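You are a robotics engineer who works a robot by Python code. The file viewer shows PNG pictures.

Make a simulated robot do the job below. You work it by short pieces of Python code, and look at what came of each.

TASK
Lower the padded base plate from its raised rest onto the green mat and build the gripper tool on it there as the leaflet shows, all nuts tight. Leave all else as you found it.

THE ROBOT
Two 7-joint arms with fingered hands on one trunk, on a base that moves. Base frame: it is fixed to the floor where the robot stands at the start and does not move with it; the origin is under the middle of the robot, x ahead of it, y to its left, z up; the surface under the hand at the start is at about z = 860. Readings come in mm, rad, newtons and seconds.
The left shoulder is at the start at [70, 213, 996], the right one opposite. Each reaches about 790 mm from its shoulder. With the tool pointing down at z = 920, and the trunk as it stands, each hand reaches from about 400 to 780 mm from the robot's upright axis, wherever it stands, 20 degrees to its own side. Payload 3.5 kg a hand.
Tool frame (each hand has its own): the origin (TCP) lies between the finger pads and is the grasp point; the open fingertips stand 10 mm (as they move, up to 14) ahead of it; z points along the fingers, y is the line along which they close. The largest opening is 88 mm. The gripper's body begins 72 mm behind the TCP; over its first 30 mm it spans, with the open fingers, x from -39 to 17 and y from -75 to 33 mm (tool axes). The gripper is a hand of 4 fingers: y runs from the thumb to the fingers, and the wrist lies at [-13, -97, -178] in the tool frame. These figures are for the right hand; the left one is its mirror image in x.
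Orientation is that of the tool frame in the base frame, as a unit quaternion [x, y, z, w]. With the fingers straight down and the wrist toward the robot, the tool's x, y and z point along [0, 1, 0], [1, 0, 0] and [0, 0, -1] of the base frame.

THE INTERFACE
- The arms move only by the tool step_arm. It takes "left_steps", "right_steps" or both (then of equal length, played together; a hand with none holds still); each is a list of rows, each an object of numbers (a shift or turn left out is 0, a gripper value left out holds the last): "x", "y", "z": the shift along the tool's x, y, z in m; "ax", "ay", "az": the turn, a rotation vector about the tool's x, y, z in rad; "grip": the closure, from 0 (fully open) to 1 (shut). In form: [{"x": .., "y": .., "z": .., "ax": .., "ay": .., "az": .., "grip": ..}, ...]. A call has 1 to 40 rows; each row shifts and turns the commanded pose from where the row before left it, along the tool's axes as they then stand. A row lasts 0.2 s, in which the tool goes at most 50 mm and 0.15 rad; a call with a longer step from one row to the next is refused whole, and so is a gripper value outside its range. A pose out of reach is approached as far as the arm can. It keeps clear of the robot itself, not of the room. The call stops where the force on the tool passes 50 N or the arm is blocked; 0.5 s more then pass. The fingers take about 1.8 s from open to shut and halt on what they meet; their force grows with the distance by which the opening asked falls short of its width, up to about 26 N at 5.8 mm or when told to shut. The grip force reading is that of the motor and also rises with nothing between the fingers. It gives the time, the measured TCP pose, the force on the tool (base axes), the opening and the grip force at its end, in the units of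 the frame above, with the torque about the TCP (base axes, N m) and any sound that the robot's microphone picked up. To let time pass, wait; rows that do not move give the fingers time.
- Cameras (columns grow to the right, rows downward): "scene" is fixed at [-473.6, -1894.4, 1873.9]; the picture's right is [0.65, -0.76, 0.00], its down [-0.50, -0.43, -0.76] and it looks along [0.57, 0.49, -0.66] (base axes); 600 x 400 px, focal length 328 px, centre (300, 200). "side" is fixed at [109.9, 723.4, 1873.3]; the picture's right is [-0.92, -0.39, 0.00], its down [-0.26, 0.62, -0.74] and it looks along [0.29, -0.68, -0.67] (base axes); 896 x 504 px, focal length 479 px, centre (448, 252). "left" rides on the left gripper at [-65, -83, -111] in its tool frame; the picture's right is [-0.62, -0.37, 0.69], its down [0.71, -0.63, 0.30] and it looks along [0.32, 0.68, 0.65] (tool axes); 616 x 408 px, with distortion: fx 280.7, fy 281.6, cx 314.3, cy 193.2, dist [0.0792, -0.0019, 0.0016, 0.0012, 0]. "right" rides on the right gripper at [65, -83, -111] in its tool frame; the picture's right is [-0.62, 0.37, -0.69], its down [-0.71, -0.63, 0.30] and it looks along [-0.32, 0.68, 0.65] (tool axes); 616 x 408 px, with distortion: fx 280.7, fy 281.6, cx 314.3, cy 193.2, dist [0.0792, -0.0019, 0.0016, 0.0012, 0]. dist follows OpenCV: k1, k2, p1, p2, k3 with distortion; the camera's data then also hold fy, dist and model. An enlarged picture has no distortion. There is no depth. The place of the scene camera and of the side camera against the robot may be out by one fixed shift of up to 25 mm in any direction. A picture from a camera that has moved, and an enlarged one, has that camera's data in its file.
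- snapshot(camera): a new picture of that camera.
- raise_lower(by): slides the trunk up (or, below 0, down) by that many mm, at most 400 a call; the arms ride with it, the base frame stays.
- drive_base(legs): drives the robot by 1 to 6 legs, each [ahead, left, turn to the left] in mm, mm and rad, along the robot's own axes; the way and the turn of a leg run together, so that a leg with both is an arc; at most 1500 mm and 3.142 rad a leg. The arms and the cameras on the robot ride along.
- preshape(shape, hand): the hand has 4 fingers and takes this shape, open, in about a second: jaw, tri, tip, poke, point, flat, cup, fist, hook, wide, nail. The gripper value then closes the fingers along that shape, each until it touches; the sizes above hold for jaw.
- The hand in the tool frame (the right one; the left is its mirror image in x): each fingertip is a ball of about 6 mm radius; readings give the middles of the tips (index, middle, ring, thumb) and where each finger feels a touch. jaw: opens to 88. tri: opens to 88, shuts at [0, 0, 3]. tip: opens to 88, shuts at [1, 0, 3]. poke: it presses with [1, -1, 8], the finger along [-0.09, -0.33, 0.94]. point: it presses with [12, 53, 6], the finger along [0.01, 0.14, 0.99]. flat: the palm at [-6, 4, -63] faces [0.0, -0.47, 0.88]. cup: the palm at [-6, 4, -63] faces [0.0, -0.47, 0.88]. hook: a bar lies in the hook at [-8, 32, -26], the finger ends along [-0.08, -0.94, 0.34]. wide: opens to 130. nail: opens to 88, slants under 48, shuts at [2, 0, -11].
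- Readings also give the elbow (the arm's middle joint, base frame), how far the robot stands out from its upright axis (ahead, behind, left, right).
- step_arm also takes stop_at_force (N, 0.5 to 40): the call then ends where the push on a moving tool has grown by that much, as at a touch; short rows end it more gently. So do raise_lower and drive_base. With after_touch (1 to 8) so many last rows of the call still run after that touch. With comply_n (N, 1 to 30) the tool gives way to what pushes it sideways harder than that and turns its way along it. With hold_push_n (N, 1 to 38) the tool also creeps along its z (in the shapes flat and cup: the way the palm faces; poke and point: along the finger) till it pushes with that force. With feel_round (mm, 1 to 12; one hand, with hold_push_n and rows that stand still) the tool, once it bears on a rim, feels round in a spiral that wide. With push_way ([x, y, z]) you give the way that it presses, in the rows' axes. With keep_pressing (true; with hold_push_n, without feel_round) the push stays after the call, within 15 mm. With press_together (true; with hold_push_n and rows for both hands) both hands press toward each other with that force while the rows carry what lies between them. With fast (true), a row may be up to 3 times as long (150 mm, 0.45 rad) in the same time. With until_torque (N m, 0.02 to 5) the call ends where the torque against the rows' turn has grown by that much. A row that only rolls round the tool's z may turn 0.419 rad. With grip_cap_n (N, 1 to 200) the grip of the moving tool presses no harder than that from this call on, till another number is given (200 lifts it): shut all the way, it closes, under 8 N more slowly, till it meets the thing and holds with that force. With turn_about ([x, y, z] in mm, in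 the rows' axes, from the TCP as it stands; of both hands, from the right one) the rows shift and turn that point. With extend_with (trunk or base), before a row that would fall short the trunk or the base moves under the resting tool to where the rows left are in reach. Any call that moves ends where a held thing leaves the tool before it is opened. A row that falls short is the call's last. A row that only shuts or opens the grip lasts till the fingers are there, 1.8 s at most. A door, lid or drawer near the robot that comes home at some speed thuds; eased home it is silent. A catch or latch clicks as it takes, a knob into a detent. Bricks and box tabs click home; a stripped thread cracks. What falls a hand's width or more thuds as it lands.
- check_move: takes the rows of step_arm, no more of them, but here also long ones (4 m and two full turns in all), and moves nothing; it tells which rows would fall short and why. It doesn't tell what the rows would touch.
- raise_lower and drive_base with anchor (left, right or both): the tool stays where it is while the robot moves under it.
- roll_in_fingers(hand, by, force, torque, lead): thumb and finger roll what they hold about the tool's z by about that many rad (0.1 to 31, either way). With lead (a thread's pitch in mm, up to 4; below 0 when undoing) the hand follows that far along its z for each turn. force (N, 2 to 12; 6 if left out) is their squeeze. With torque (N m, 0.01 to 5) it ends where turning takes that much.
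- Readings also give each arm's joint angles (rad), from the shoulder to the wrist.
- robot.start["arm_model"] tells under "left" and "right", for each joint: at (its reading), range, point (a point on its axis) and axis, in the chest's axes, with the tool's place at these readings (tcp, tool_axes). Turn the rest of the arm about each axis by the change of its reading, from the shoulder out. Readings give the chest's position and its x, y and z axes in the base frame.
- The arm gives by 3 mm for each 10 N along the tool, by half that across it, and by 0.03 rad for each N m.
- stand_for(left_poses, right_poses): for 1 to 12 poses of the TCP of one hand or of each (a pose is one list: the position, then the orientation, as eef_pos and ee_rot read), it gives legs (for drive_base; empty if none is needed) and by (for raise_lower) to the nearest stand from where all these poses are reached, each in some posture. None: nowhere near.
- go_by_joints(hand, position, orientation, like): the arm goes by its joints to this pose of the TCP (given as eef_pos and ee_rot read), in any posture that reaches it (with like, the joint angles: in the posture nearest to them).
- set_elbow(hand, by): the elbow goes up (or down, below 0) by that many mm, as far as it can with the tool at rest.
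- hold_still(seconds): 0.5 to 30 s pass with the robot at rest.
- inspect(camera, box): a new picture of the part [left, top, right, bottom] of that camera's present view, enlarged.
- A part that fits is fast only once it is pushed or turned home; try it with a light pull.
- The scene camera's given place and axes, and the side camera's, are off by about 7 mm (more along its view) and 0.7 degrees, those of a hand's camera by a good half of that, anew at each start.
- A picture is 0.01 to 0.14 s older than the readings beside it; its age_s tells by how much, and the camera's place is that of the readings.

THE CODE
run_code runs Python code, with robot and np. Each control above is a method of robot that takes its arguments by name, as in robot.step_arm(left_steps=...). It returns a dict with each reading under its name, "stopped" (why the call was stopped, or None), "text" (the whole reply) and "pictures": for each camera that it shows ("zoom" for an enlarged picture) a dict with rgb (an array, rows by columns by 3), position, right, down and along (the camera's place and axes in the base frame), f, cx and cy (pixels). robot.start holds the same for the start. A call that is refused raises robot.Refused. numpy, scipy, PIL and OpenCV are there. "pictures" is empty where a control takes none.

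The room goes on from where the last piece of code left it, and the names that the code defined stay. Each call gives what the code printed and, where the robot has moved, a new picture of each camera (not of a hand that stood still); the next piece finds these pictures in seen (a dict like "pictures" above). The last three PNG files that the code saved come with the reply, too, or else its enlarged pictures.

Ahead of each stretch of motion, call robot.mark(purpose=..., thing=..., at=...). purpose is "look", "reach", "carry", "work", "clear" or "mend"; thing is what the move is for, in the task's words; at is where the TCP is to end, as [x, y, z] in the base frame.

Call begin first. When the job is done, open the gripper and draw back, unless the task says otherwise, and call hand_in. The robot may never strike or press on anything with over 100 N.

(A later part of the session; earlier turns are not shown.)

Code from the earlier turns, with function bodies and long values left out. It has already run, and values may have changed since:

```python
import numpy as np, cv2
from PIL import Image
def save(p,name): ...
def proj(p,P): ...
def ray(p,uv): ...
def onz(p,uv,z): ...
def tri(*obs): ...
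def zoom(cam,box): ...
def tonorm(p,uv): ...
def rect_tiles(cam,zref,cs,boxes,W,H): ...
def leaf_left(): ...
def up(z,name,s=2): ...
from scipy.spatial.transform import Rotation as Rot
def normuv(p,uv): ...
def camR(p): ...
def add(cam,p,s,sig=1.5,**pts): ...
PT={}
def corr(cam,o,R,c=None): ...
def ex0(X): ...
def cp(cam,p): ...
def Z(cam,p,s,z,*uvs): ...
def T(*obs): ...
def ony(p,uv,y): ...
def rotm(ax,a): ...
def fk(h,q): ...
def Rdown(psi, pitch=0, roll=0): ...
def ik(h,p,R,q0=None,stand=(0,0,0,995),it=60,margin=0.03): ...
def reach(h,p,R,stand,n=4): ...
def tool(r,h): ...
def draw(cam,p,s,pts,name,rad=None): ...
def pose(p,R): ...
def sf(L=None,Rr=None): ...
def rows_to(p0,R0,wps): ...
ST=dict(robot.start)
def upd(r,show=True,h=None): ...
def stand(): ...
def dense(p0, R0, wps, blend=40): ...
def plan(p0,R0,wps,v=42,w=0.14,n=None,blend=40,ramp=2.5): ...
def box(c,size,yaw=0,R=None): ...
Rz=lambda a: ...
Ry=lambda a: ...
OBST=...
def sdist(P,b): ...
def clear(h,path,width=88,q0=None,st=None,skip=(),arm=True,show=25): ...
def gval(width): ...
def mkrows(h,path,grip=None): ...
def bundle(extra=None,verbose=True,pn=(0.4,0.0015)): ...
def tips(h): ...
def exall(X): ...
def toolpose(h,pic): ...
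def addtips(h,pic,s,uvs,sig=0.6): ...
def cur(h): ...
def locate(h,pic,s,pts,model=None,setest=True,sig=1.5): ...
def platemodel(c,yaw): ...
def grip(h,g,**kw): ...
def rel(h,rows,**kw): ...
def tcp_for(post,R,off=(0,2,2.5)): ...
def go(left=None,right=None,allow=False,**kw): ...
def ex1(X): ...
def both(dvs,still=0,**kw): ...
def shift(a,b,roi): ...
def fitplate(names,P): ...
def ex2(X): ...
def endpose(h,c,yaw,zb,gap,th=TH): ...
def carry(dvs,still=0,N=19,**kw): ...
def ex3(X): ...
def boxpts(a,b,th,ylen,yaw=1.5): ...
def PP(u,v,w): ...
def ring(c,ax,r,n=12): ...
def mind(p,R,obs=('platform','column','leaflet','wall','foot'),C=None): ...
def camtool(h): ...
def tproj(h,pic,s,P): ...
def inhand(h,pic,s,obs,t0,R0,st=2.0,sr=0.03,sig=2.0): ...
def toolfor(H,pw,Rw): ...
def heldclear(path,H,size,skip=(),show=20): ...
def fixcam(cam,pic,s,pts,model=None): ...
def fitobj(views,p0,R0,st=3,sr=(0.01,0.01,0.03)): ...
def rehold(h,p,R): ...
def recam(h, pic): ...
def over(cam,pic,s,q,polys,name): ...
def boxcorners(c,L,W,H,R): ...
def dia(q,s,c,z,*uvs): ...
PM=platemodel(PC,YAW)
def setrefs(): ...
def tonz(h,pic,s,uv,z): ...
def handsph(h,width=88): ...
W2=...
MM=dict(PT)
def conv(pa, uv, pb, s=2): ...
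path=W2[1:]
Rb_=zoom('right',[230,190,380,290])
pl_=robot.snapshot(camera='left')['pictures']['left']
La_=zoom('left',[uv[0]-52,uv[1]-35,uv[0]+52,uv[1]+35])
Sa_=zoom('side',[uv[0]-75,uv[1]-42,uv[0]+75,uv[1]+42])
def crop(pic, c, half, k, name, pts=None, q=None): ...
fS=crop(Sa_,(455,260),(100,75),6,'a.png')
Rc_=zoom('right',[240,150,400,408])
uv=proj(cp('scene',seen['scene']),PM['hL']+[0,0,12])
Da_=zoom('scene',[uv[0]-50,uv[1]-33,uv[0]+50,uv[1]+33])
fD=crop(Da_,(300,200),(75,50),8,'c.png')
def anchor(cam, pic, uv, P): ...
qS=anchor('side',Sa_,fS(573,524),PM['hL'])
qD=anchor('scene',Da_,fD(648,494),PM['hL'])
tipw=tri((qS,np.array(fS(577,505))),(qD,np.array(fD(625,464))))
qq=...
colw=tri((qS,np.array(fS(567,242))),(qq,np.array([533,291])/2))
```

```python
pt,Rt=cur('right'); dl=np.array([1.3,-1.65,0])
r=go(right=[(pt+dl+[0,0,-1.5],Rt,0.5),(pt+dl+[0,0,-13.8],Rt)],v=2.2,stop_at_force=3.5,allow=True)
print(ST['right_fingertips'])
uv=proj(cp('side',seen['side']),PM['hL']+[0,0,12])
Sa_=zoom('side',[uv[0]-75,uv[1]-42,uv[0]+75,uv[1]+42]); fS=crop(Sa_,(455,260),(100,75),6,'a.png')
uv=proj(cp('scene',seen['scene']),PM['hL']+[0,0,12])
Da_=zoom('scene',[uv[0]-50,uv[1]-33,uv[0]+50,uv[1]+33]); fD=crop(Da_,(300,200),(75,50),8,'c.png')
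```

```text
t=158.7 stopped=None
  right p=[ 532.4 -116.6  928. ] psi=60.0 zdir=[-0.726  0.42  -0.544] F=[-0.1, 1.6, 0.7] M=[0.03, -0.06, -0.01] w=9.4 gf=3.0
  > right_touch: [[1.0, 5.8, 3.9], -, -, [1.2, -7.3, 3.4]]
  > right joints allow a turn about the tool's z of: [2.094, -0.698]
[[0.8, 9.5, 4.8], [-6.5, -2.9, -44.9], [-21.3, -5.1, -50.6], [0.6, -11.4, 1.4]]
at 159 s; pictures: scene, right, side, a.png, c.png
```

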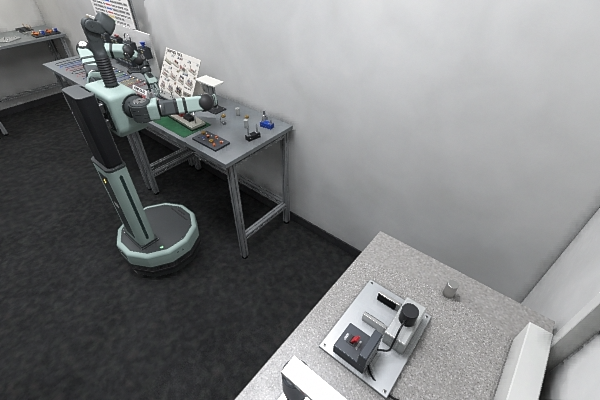

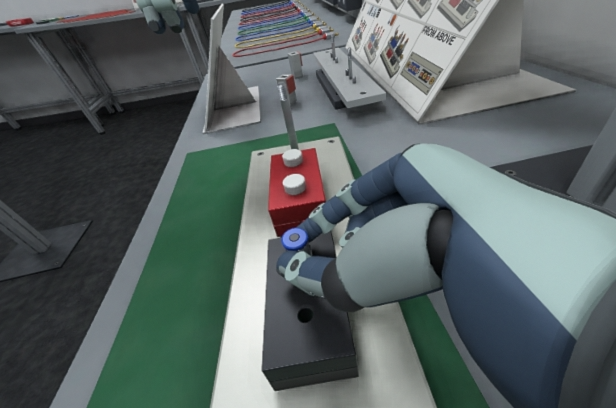

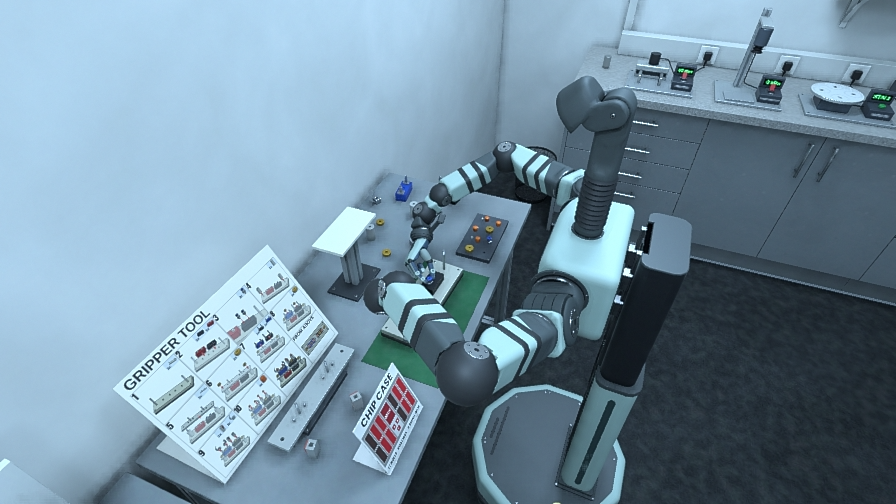

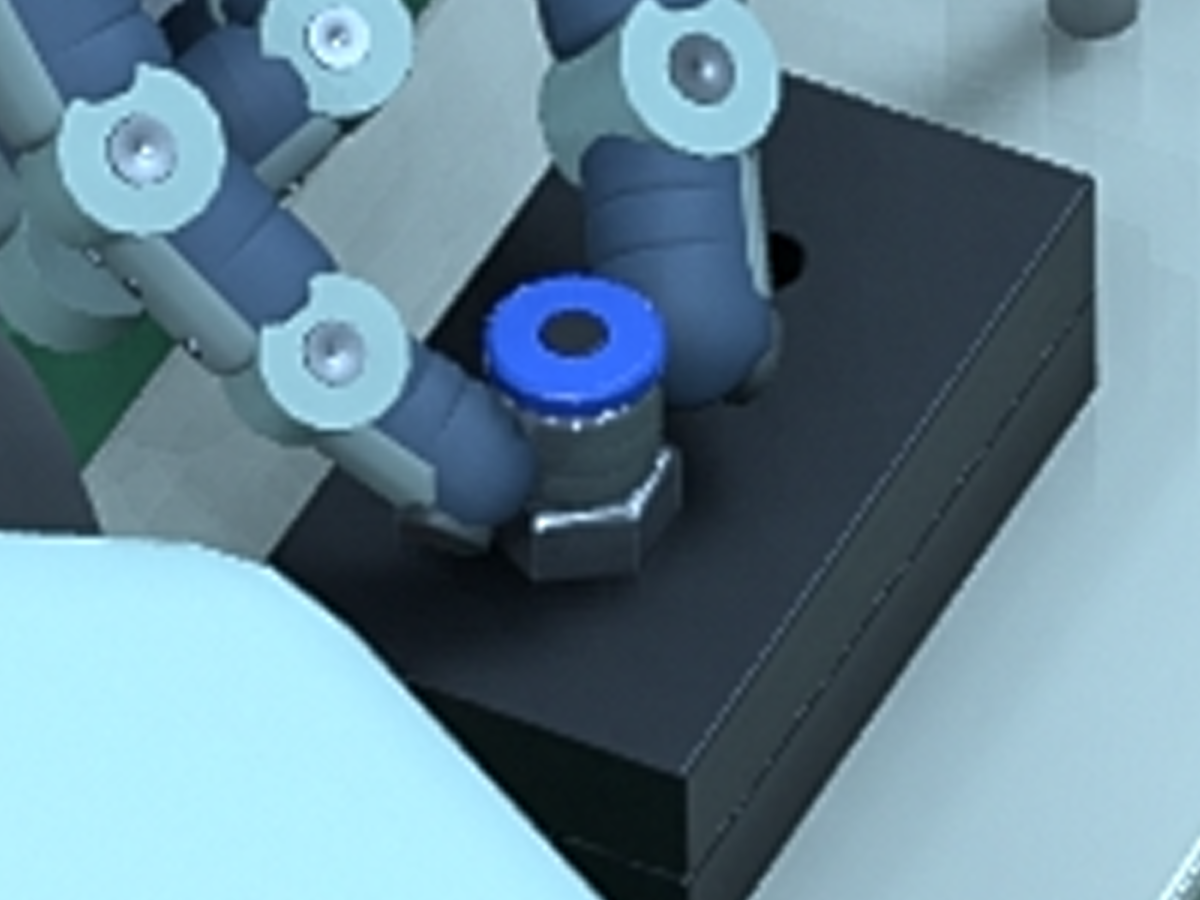

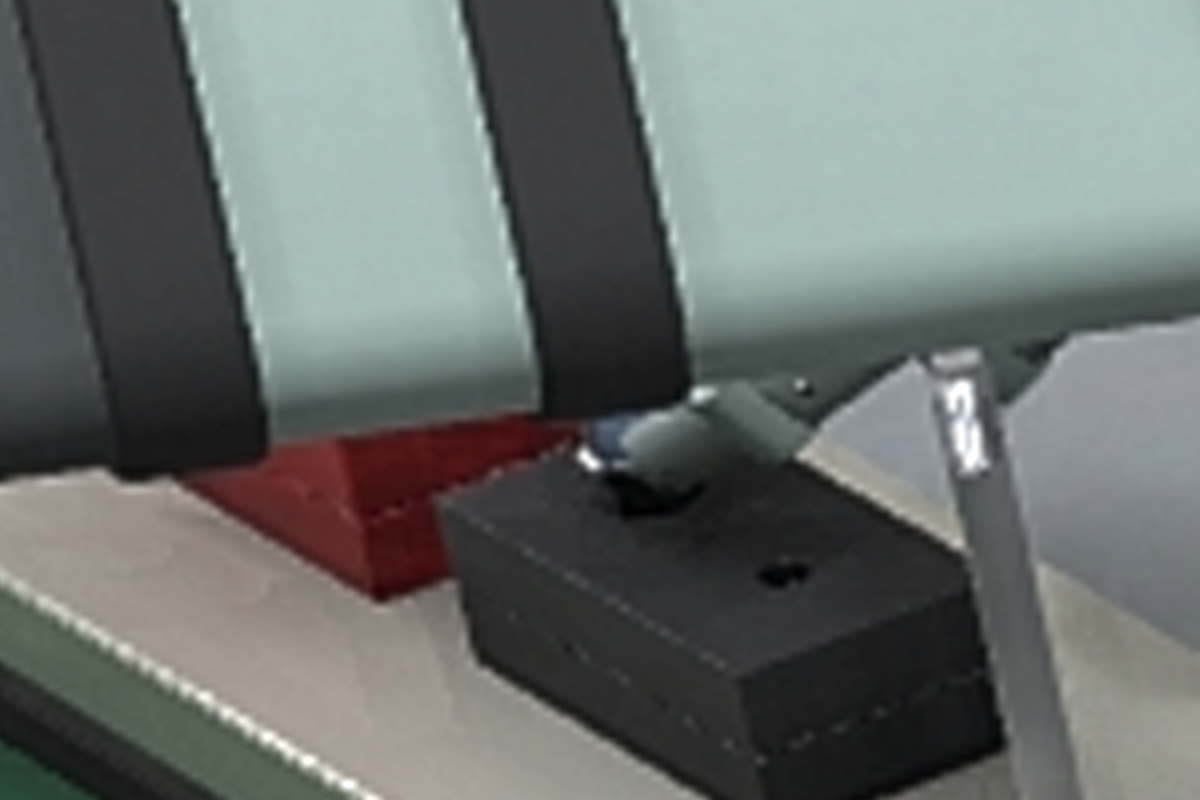

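```python
def onaxis(q,uv,P):
    # point of the vertical line through P nearest to the ray
    o,d=ray(q,np.array(uv,float)); t=((np.array(P[:2])-o[:2])@d[:2])/(d[:2]@d[:2]); X=o+t*d
    return X.round(2)
Rc_=zoom('right',[240,150,400,408]); up(Rc_,'b.png')
print(onaxis(qS,fS(573,332),PM['hL']))
qq=recam('right',Rc_)
for nme in ['p_FL','p_BL','hR','bNRt','bFRt','bNLt','bFLt','rNRt']: print(nme,(proj(qq,PM[nme])*2).round(0))
```

```text
[ 528.36 -113.65  935.38]
p_FL [419.  12.]
p_BL [653. -29.]
hR [567. 545.]
bNRt [426. 718.]
bFRt [731. 668.]
bNLt [444. 298.]
bFLt [652. 262.]
rNRt [444. 204.]
at 159 s; pictures: b.png
```

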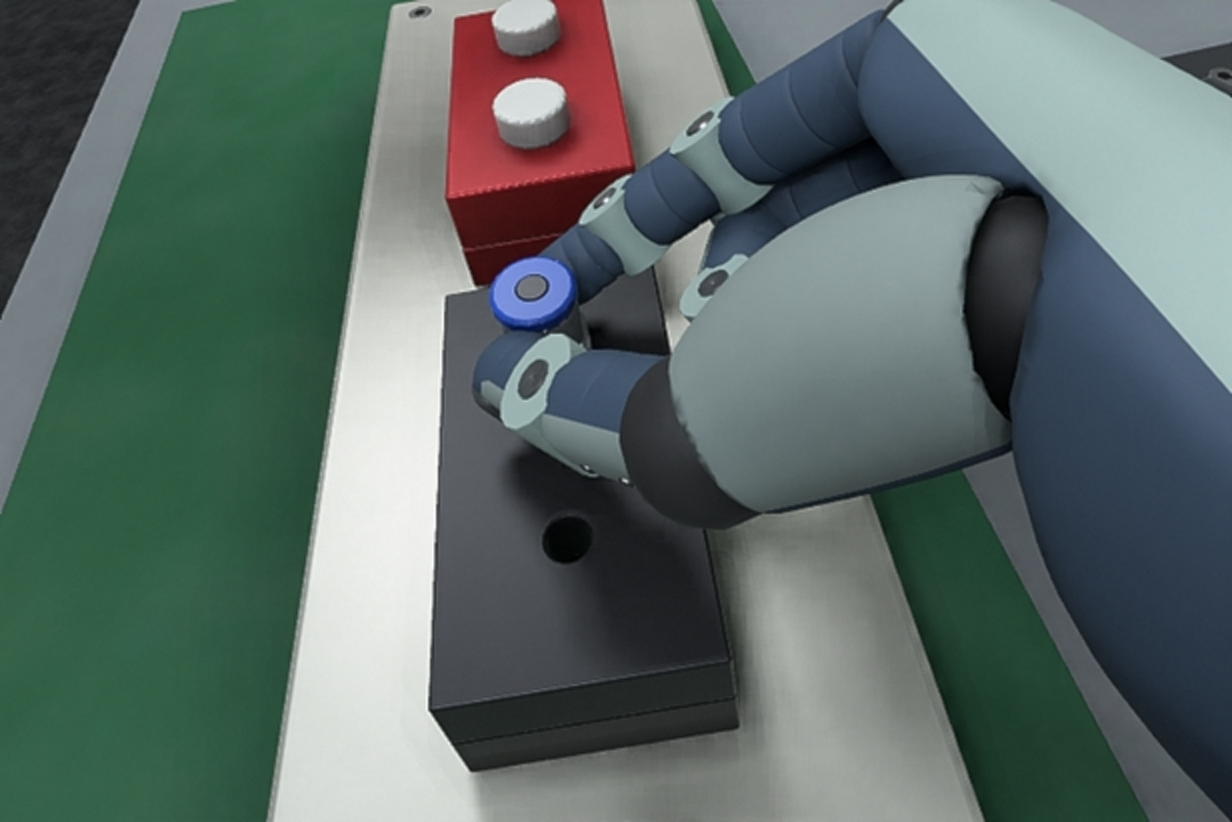

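```python
pt,Rt=cur('right')
robot.mark(purpose='work',thing='first fitting',at=[float(x) for x in pt+[0,0,-3]])
r=go(right=[(pt+[0,0.3,-4],Rt)],v=1.5,stop_at_force=3.5,allow=True)
print(ST['right_fingertips'])
uv=proj(cp('side',seen['side']),PM['hL']+[0,0,12])
Sa_=zoom('side',[uv[0]-75,uv[1]-42,uv[0]+75,uv[1]+42]); fS=crop(Sa_,(455,260),(100,75),6,'a.png')
```

```text
t=160.2 stopped=stopped in row 5 (right hand): the force on the tool changed by as much as was asked; the commanded pose now lies on the row's line, as far along as the tool got
  right p=[ 532.  -116.8  927.3] psi=59.8 zdir=[-0.725  0.423 -0.543] F=[2.0, 2.1, 0.7] M=[-0.01, 0.02, -0.06] w=6.8 gf=4.8
  > right_touch: [[1.2, 7.4, 5.1], -, -, [2.3, -6.4, 3.3]]
  > right joints allow a turn about the tool's z of: [2.094, -0.698]
  > heard: snap
  > stopped in row 5 (right hand): the force on the tool changed by as much as was asked; the commanded pose now lies on the row's line, as far along as the tool got
  est reset [-0.3 -2.9  3.9]
[[0.8, 9.5, 4.8], [-7.4, -3.1, -47.0], [-20.4, -4.3, -52.6], [2.2, -11.0, 2.1]]
at 160 s; pictures: scene, side, a.png
```

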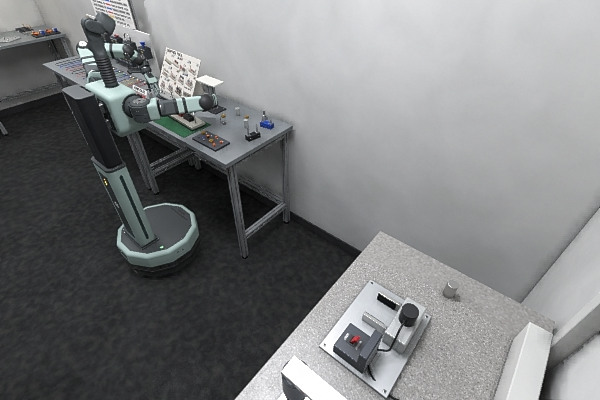

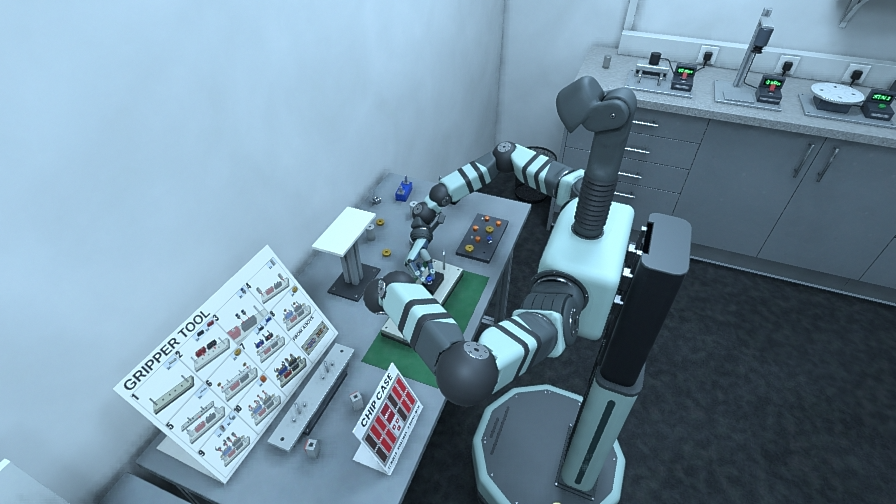

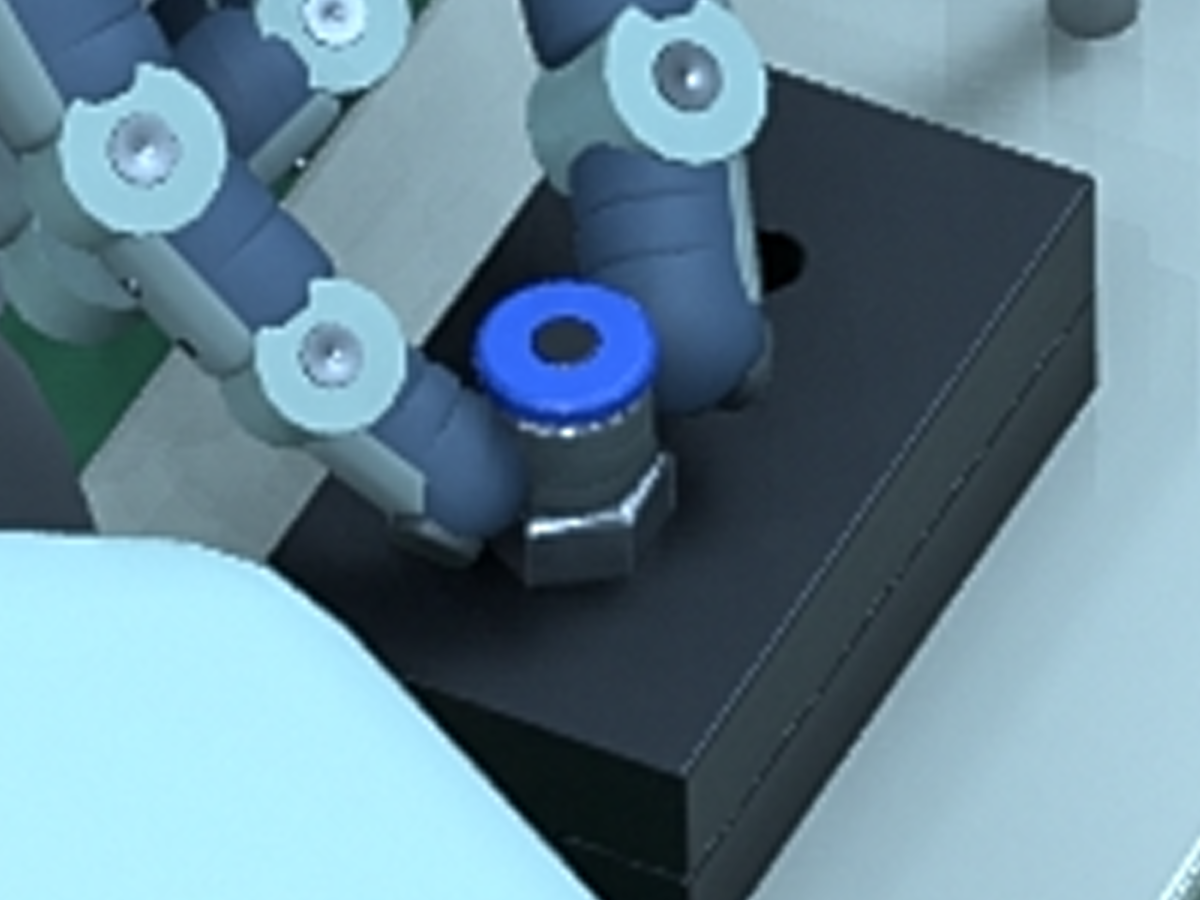

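```python
print(onaxis(qS,fS(566,340),PM['hL']))
print(ST['left_fingertips'])
print({k:(np.round(v[0]),np.round(v[1]) if len(v)>1 else 0) for k,v in OBST.items()})
```

```text
[ 528.86 -113.4   934.54]
[[-6.5, 45.9, 3.1], [8.0, 47.2, 2.0], [21.4, -6.2, -47.5], [-0.2, -46.5, 2.5]]
{'table': (array([645., -40., 836.]), array([282., 600.,  25.])), 'wall': (array([ 980.,  -40., 1300.]), array([  50., 1500.,  750.])), 'platform': (array([ 756.,  -82., 1056.]), array([46., 90.,  4.])), 'column': (array([758., -82., 960.]), array([ 20.,  20., 100.])), 'foot': (array([758., -82., 866.]), array([46., 65.,  4.])), 'leaflet': (array([766., 318., 994.]), array([  2., 216., 152.])), 'card': (array([434., 291., 930.]), array([ 3., 87., 78.])), 'cardback': (array([477., 291., 930.]), array([ 2., 87., 70.])), 'topplate': (array([639., 286., 885.]), array([ 27., 138.,  25.])), 'g1': (array([540., 265., 883.]), array([13., 13., 22.])), 'g2': (array([567., 398., 883.]), array([13., 13., 22.])), 'tray': (array([ 476., -410.,  868.]), array([ 60., 105.,   7.])), 'leafflap': (array([787., 318., 863.]), array([ 95., 216.,   2.])), 'leafstrut': (array([830., 318., 930.]), array([ 45., 130.,  65.])), 'plate': (array([531., -82., 877.]), array([ 51., 150.,  14.])), 'pL': (array([536.,  39., 928.]), array([ 4.,  4., 37.])), 'pR': (array([ 525., -204.,  928.]), array([ 4.,  4., 37.])), 'h1': (array([ 663., -290.,  888.]), array([20., 20., 27.])), 'n1': (array([ 726., -219.,  868.]), array([15., 15.,  7.])), 's1': (array([ 810., -269.,  886.]), array([14., 14., 25.])), 's2': (array([ 735., -432.,  886.]), array([14., 14., 25.])), 'red': (array([533., -35., 908.]), array([20., 36., 17.])), 'black': (array([ 529., -129.,  903.]), array([20., 36., 12.])), 'trayparts': (array([ 480., -405.,  882.]), array([45.,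 95., 13.]))}
at 160 s; pictures: none, as the robot has not moved
```

```python
OBST['ft1']=box(PM['hL']+[0,0,10],(15,15,20.4))
pt,Rt=cur('right')
RF=Rdown(80); hov=np.r_[PM['ft2'][:2],932]
W3=[(pt+[8,-3,30],Rt,15),(np.array([560,-190,1005.]),Rdown(68,0,25),50),(np.array([470,-340,975.]),RF,40),(hov,RF)]
path=plan(pt,Rt,W3)
print(len(path)); q=clear('right',path,28)
r=go(right=W3,dry=True)
tF=np.r_[PM['ft2'][:2],889.5]
RI2=Rdown(25); tI2=PM['hR']+[0,0,20.3-5+9+5]
W4=[(tF+[0,0,30],RF,15),(np.array([470,-290,935.]),Rdown(62),30),(np.array([485,-190,948.]),Rdown(38),30),(tI2+[0,0,4],RI2,5),(tI2,RI2)]
path=plan(tF,RF,W4,v=20,w=0.1); print(len(path)); clear('right',path,13,q0=q)
```

```text
13
right ikerr 0.2 {'pR': (24, 'tip', 3), 'black': (20, 'tip', 0), 'ft1': (5, 'tip', 0)}
13 rows; ['every row is in reach']
17
right ikerr 0.1 {'tray': (13, 'tip', 0), 'pR': (5, 'curl', 11), 'black': (20, 'tip', 16), 'trayparts': (-7, 'tip', 0), 'ft1': (14, 'tip', 16)}
at 160 s; pictures: scene, side
```

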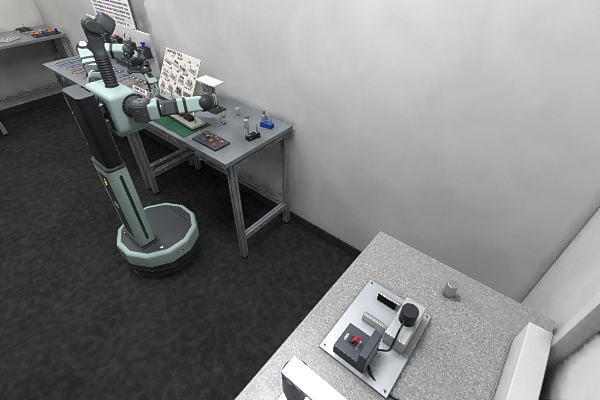

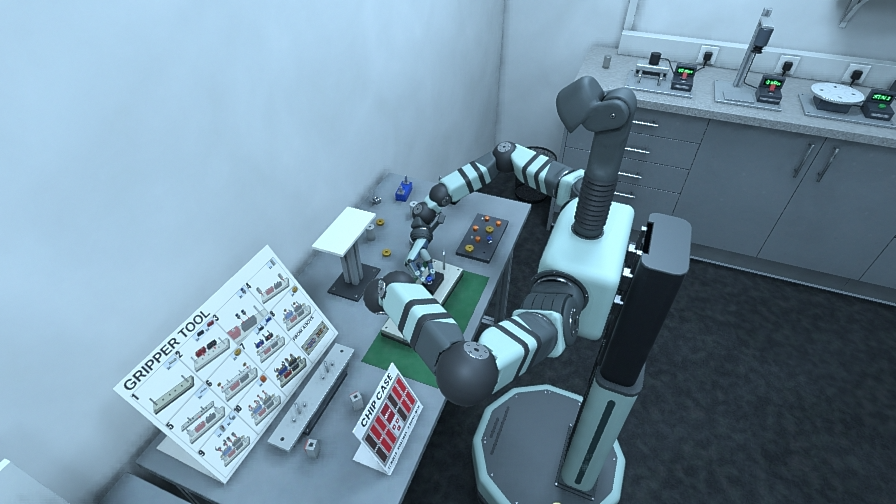

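```python
robot.mark(purpose='clear',thing='first fitting',at=[float(x) for x in W3[0][0]])
grip('right',gval(26))
robot.mark(purpose='reach',thing='second fitting',at=[float(x) for x in tF])
r=go(right=W3)
r=upd(robot.preshape(shape='tri',hand='right'),True,'right'); print(ST['right_fingertips'])
pic=robot.snapshot(camera='right')['pictures']['right']
uv=proj(cp('right',pic),PM['ft2']); print(uv)
Ra_=zoom('right',[100,150,440,377]); up(Ra_,'a.png')
qq=recam('right',Ra_)
for nme in ['ft2','n3','n4','c1','c2','ts1','ft1']: print(nme,(proj(qq,MM[nme])*2).round(0))
```

```text
t=161.5 stopped=None
  right p=[ 532.3 -117.8  925.8] psi=60.0 zdir=[-0.726  0.419 -0.545] F=[-0.2, -0.3, -0.8] M=[0.01, 0.01, -0.01] w=27.2 gf=0.1
  > left_mean force: [0.17, 0.13, 0.24]
  > right_mean force: [0.55, 0.69, 0.91]
  > right joints allow a turn about the tool's z of: [2.094, -0.698]
  tips [[-0.2, 20.0, 3.0], [-7.5, -2.4, -41.2], [-20.8, -6.1, -48.7], [1.2, -19.0, 2.3]]
t=164.7 stopped=None
  right p=[ 448.1 -386.6  931.3] psi=80.1 zdir=[ 0.002 -0.002 -1.   ] F=[0.2, -0.6, 0.2] M=[0.02, -0.01, 0.02] w=27.5 gf=0.0
  > right joints allow a turn about the tool's z of: [0.698, -1.047]
t=165.6 stopped=None
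  right p=[ 447.8 -386.6  931.7] psi=80.1 zdir=[-0.    -0.002 -1.   ] F=[-0.3, -0.7, 0.9] M=[0.02, 0.0, 0.0] w=84.3 gf=0.1
[[6.7, 49.2, 1.7], [-8.3, 46.3, 3.9], [-21.2, -5.3, -47.7], [0.6, -49.5, 1.9]]
[263.21626073 257.54463972]
ft2 [579. 396.]
n3 [809. 250.]
n4 [514. 746.]
c1 [715. 453.]
c2 [741. 774.]
ts1 [570.  49.]
ft1 [667. 165.]
at 166 s; pictures: scene, right, side, a.png
```

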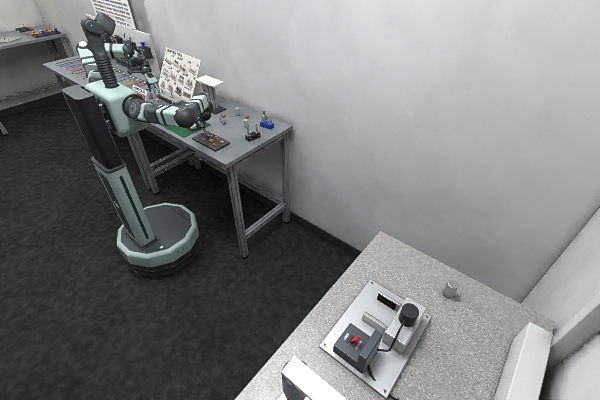

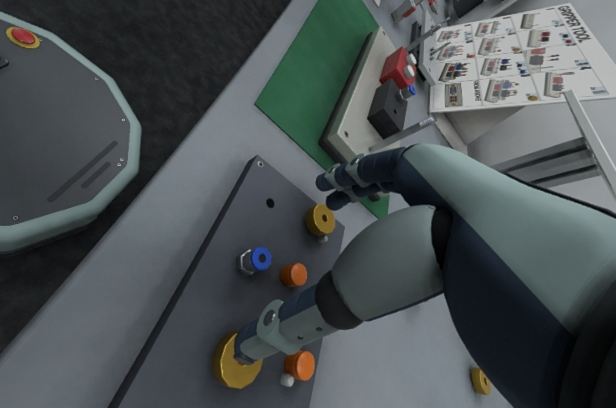

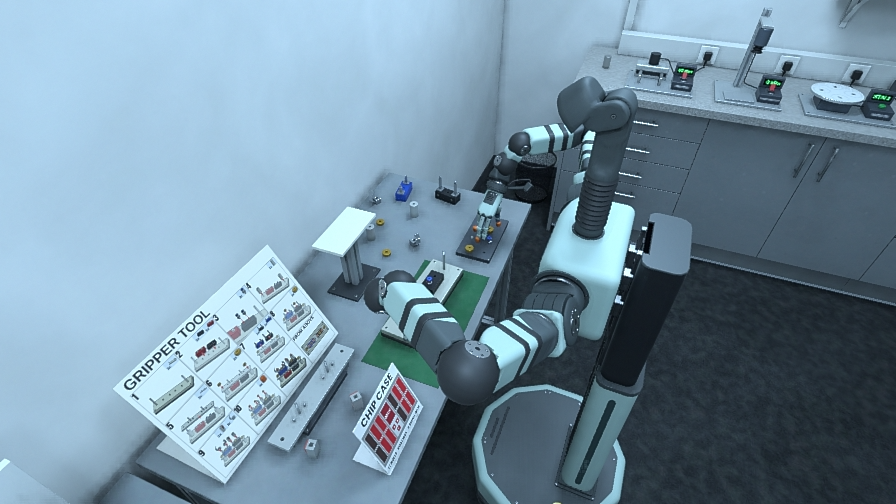

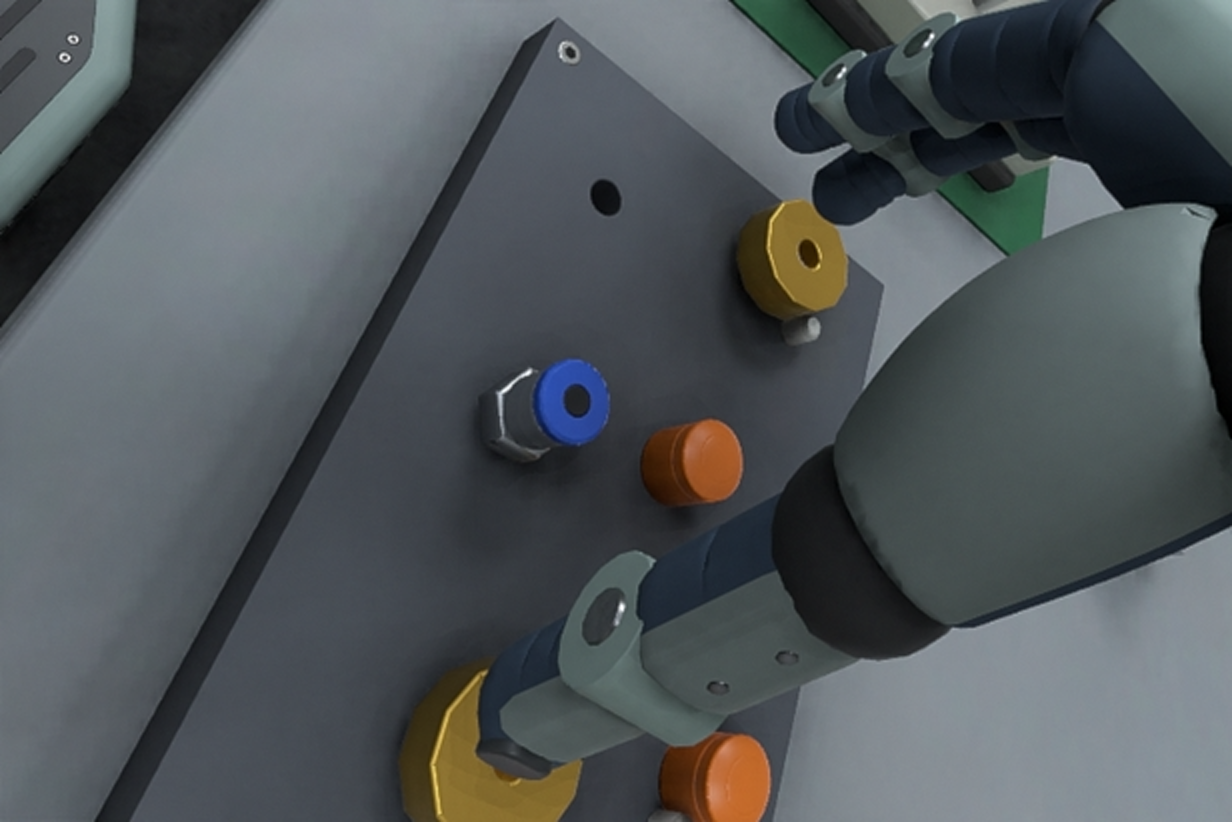

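```python
qq=locate('right',Ra_,2,{'ft2':(577,400),'n3':(809,253),'ts1':(569,52)},model=MM)
for nme,uv,z_ in (('c1',(713,460),888),('c2',(739,779),888)): print(nme,onz(qq,np.array(uv)/2,z_).round(1),PT[nme].round(1))
print('ft2',onz(qq,np.array([577,400])/2,895.2).round(1))
tF=np.r_[PM['ft2'][:2],890.0]+RF@np.array([0.5,0,0])
r=go(right=[(tF+[0,0,18],RF,5),(tF,RF)],v=9,gr=gval(26),stop_at_force=5)
Rb_=zoom('right',[230,190,380,290]); up(Rb_,'a.png'); print(ST['right_fingertips'])
```

```text
right shift [0.3 0.4 0.4] [ 0.02 -0.   -0.03] res 0.5 tool [ 448.7 -384.3  932. ] reading [447.8, -386.6, 931.7]
c1 [ 483.7 -377.3  888. ] [ 483.5 -376.9  888.2]
c2 [ 509.5 -423.8  888. ] [ 509.7 -424.   887.8]
ft2 [ 448.3 -385.5  895.2]
t=168.4 stopped=None
  right p=[ 448.8 -386.   889.1] psi=80.1 zdir=[ 0.004  0.002 -1.   ] F=[-0.9, 0.3, 0.1] M=[-0.01, 0.0, 0.0] w=25.2 gf=0.0
  > right joints allow a turn about the tool's z of: [0.698, -1.745]
[[6.9, 18.9, 3.5], [-8.3, 17.6, 3.2], [-21.2, -5.3, -47.7], [-0.1, -19.8, 3.2]]
at 168 s; pictures: scene, right, side, a.png
```

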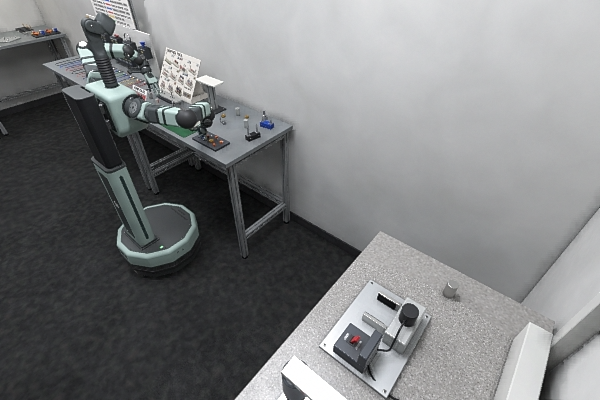

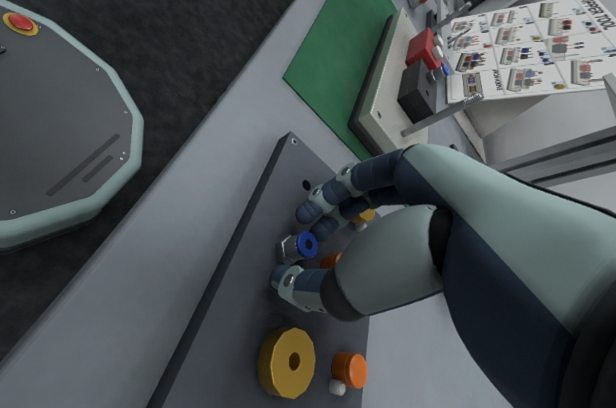

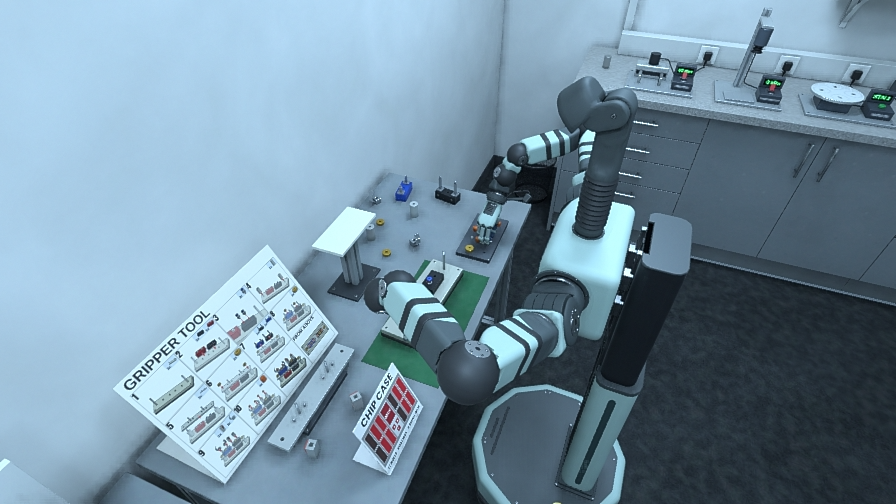

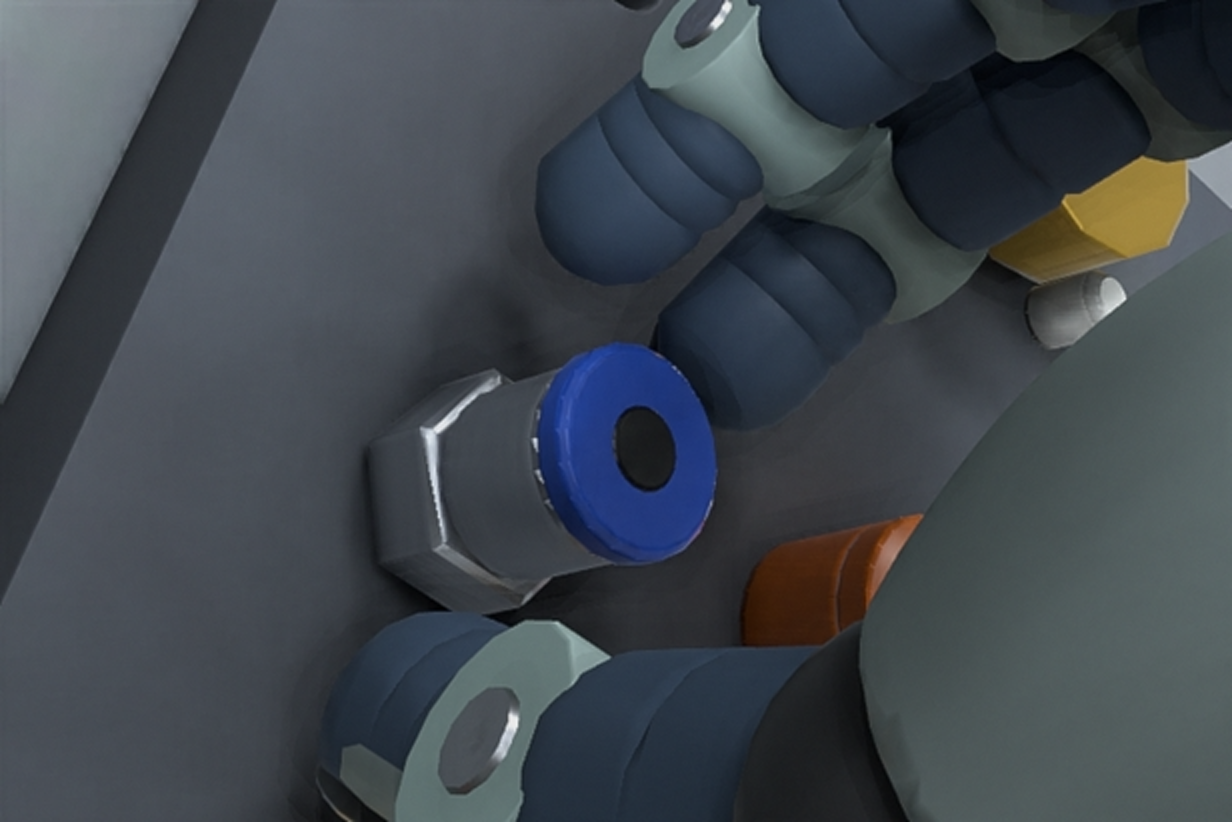

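```python
print([tonz('right',Rb_,2,(645,448),z_).round(1) for z_ in (-4,-5,-6)])
grip('right',1.0,grip_cap_n=5)
Rc_=zoom('right',[230,190,380,290]); up(Rc_,'a.png')
robot.mark(purpose='carry',thing='second fitting',at=[float(x) for x in tI2])
if isinstance(ST.get('right_touch'),list): print(ST['right_touch'])
```

```text
[array([-0. ,  0.1, -4. ]), array([ 0.6, -0.7, -5. ]), array([ 1.2, -1.5, -6. ])]
t=169.7 stopped=None
  right p=[ 448.9 -386.   889.1] psi=80.1 zdir=[ 0.004  0.002 -1.   ] F=[0.5, -0.2, 0.0] M=[0.01, 0.02, -0.02] w=6.4 gf=3.5
  > left_mean force: [0.02, -0.03, -0.04]
  > right_mean force: [-0.08, -0.09, 0.02]
  > right_touch: [[3.6, 6.0, 2.4], [-4.0, 5.8, 4.9], -, [0.3, -5.2, 2.6]]
  > right joints allow a turn about the tool's z of: [0.698, -1.745]
  tips [[6.9, 9.8, 3.8], [-7.8, 8.6, 3.9], [-20.8, -6.6, -47.3], [0.2, -9.6, 2.1]]
[[3.6, 6.0, 2.4], [-4.0, 5.8, 4.9], None, [0.3, -5.2, 2.6]]
at 170 s; pictures: scene, right, side, a.png
```

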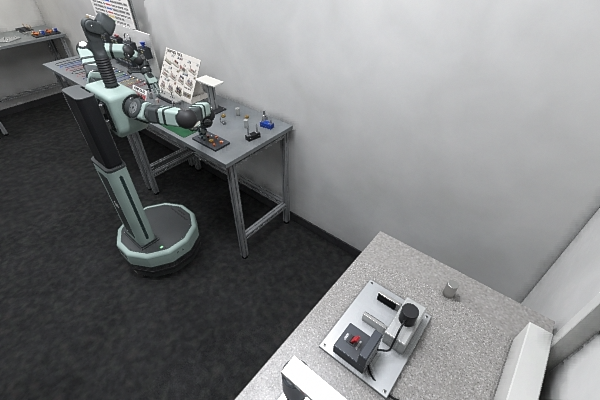

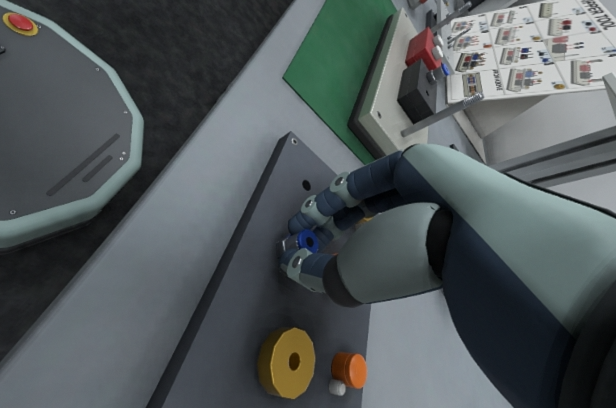

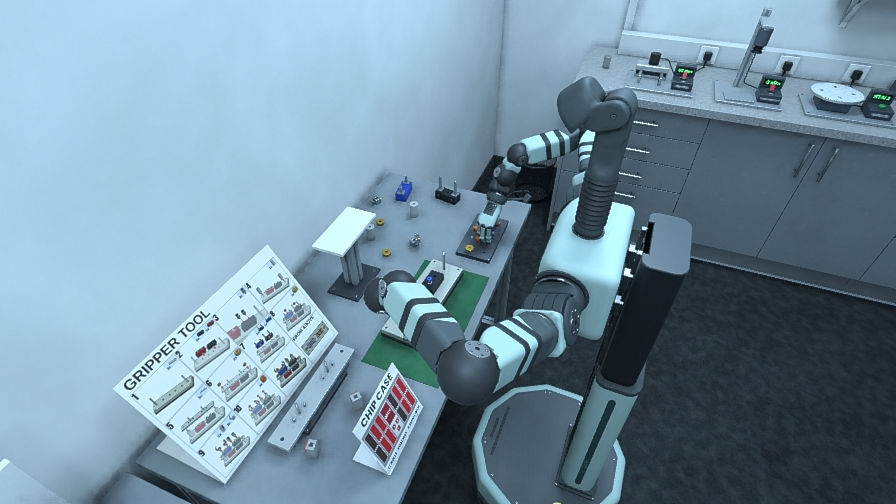

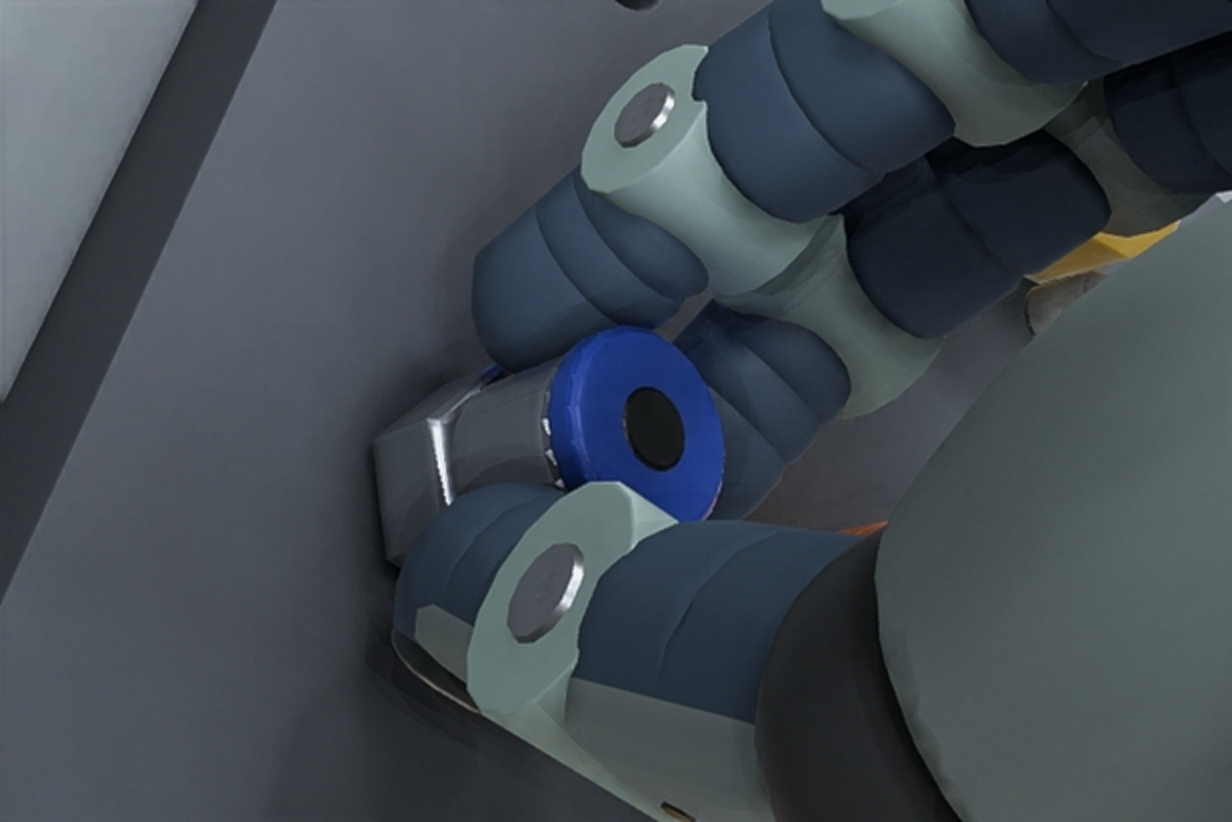

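```python
pt,Rt=cur('right')
RI2=Rdown(20); tI2=PM['hR']+[0,0,24.3+4.5]-RI2@np.array([0.4,0.5,0])
W4=[(pt+[0,0,32],RF,12),(np.array([462,-290,930.]),Rdown(62),30),(np.array([478,-175,948.]),Rdown(32),30),(tI2+[0,0,4],RI2,4),(tI2,RI2)]
path=plan(pt,Rt,W4,v=20,w=0.1); print(len(path)); clear('right',path,13)
heldclear(path,(np.array([0,0,24.3]),np.diag([1,-1,-1.])),(15,15,29))
r=go(right=W4,v=20,w=0.1,dry=True)
```

```text
17
right ikerr 2.6 {'tray': (14, 'tip', 0), 'pR': (8, 'curl', 11), 'black': (20, 'tip', 16), 'trayparts': (-6, 'tip', 0), 'ft1': (9, 'tip', 16)}
held {'table': (12, 0), 'tray': (-1, 0), 'black': (4, 16), 'trayparts': (-7, 0), 'ft1': (15, 16)}
17 rows; ['every row is in reach']
at 170 s; pictures: scene, side
```

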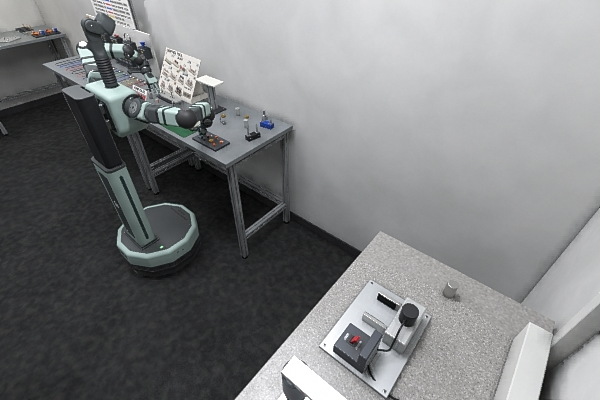

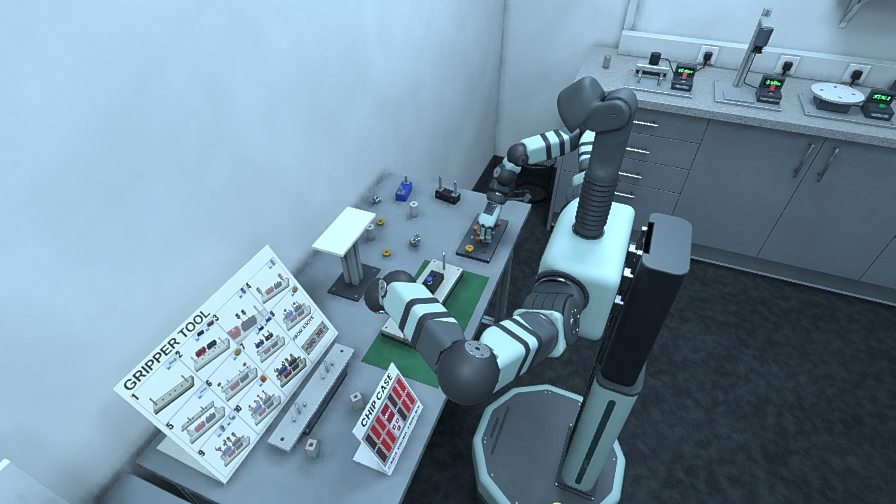

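```python
W4=[(pt+[0,0,32],RF,12),(np.array([455,-290,935.]),Rdown(68),30),(np.array([470,-160,958.]),Rdown(42),30),(tI2+[0,0,5],RI2,4),(tI2,RI2)]
path=plan(pt,Rt,W4,v=20,w=0.1); print(len(path)); clear('right',path,13)
r=go(right=W4,v=20,w=0.1)
print(ST['right_fingertips'])
def fixviews(P,dz=0):
    global Sa_,Da_,fS,fD
    P=np.array(P)+[0,0,dz]
    uv=proj(cp('side',seen['side']),P); Sa_=zoom('side',[uv[0]-75,uv[1]-42,uv[0]+75,uv[1]+42])
    fS=crop(Sa_,proj(cp('side',Sa_),P),(100,75),6,'s.png')
    uv=proj(cp('scene',seen['scene']),P); Da_=zoom('scene',[uv[0]-50,uv[1]-33,uv[0]+50,uv[1]+33])
    fD=crop(Da_,proj(cp('scene',Da_),P),(75,50),8,'d.png')
fixviews(PM['hR'],12)
Rb_=zoom('right',[210,180,370,287]); up(Rb_,'a.png')
```

```text
19
right ikerr 0.2 {'tray': (14, 'tip', 0), 'pR': (20, 'curl', 11), 'black': (20, 'tip', 18), 'trayparts': (-6, 'tip', 0), 'ft1': (9, 'tip', 18)}
t=174.6 stopped=None
  right p=[ 527.4 -146.4  944.5] psi=20.1 zdir=[ 0.006  0.001 -1.   ] F=[-0.3, 0.2, 0.3] M=[0.01, 0.04, 0.04] w=5.9 gf=3.3
  > right_touch: [[4.7, 6.2, 3.0], [-3.2, 5.7, 5.3], -, [-0.3, -5.8, 3.4]]
  > right joints allow a turn about the tool's z of: [1.222, -2.967]
[[7.4, 8.6, 3.3], [-7.8, 8.6, 3.9], [-21.4, -4.9, -53.1], [-0.2, -10.1, 3.9]]
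at 175 s; pictures: scene, right, side, s.png, d.png, a.png
```

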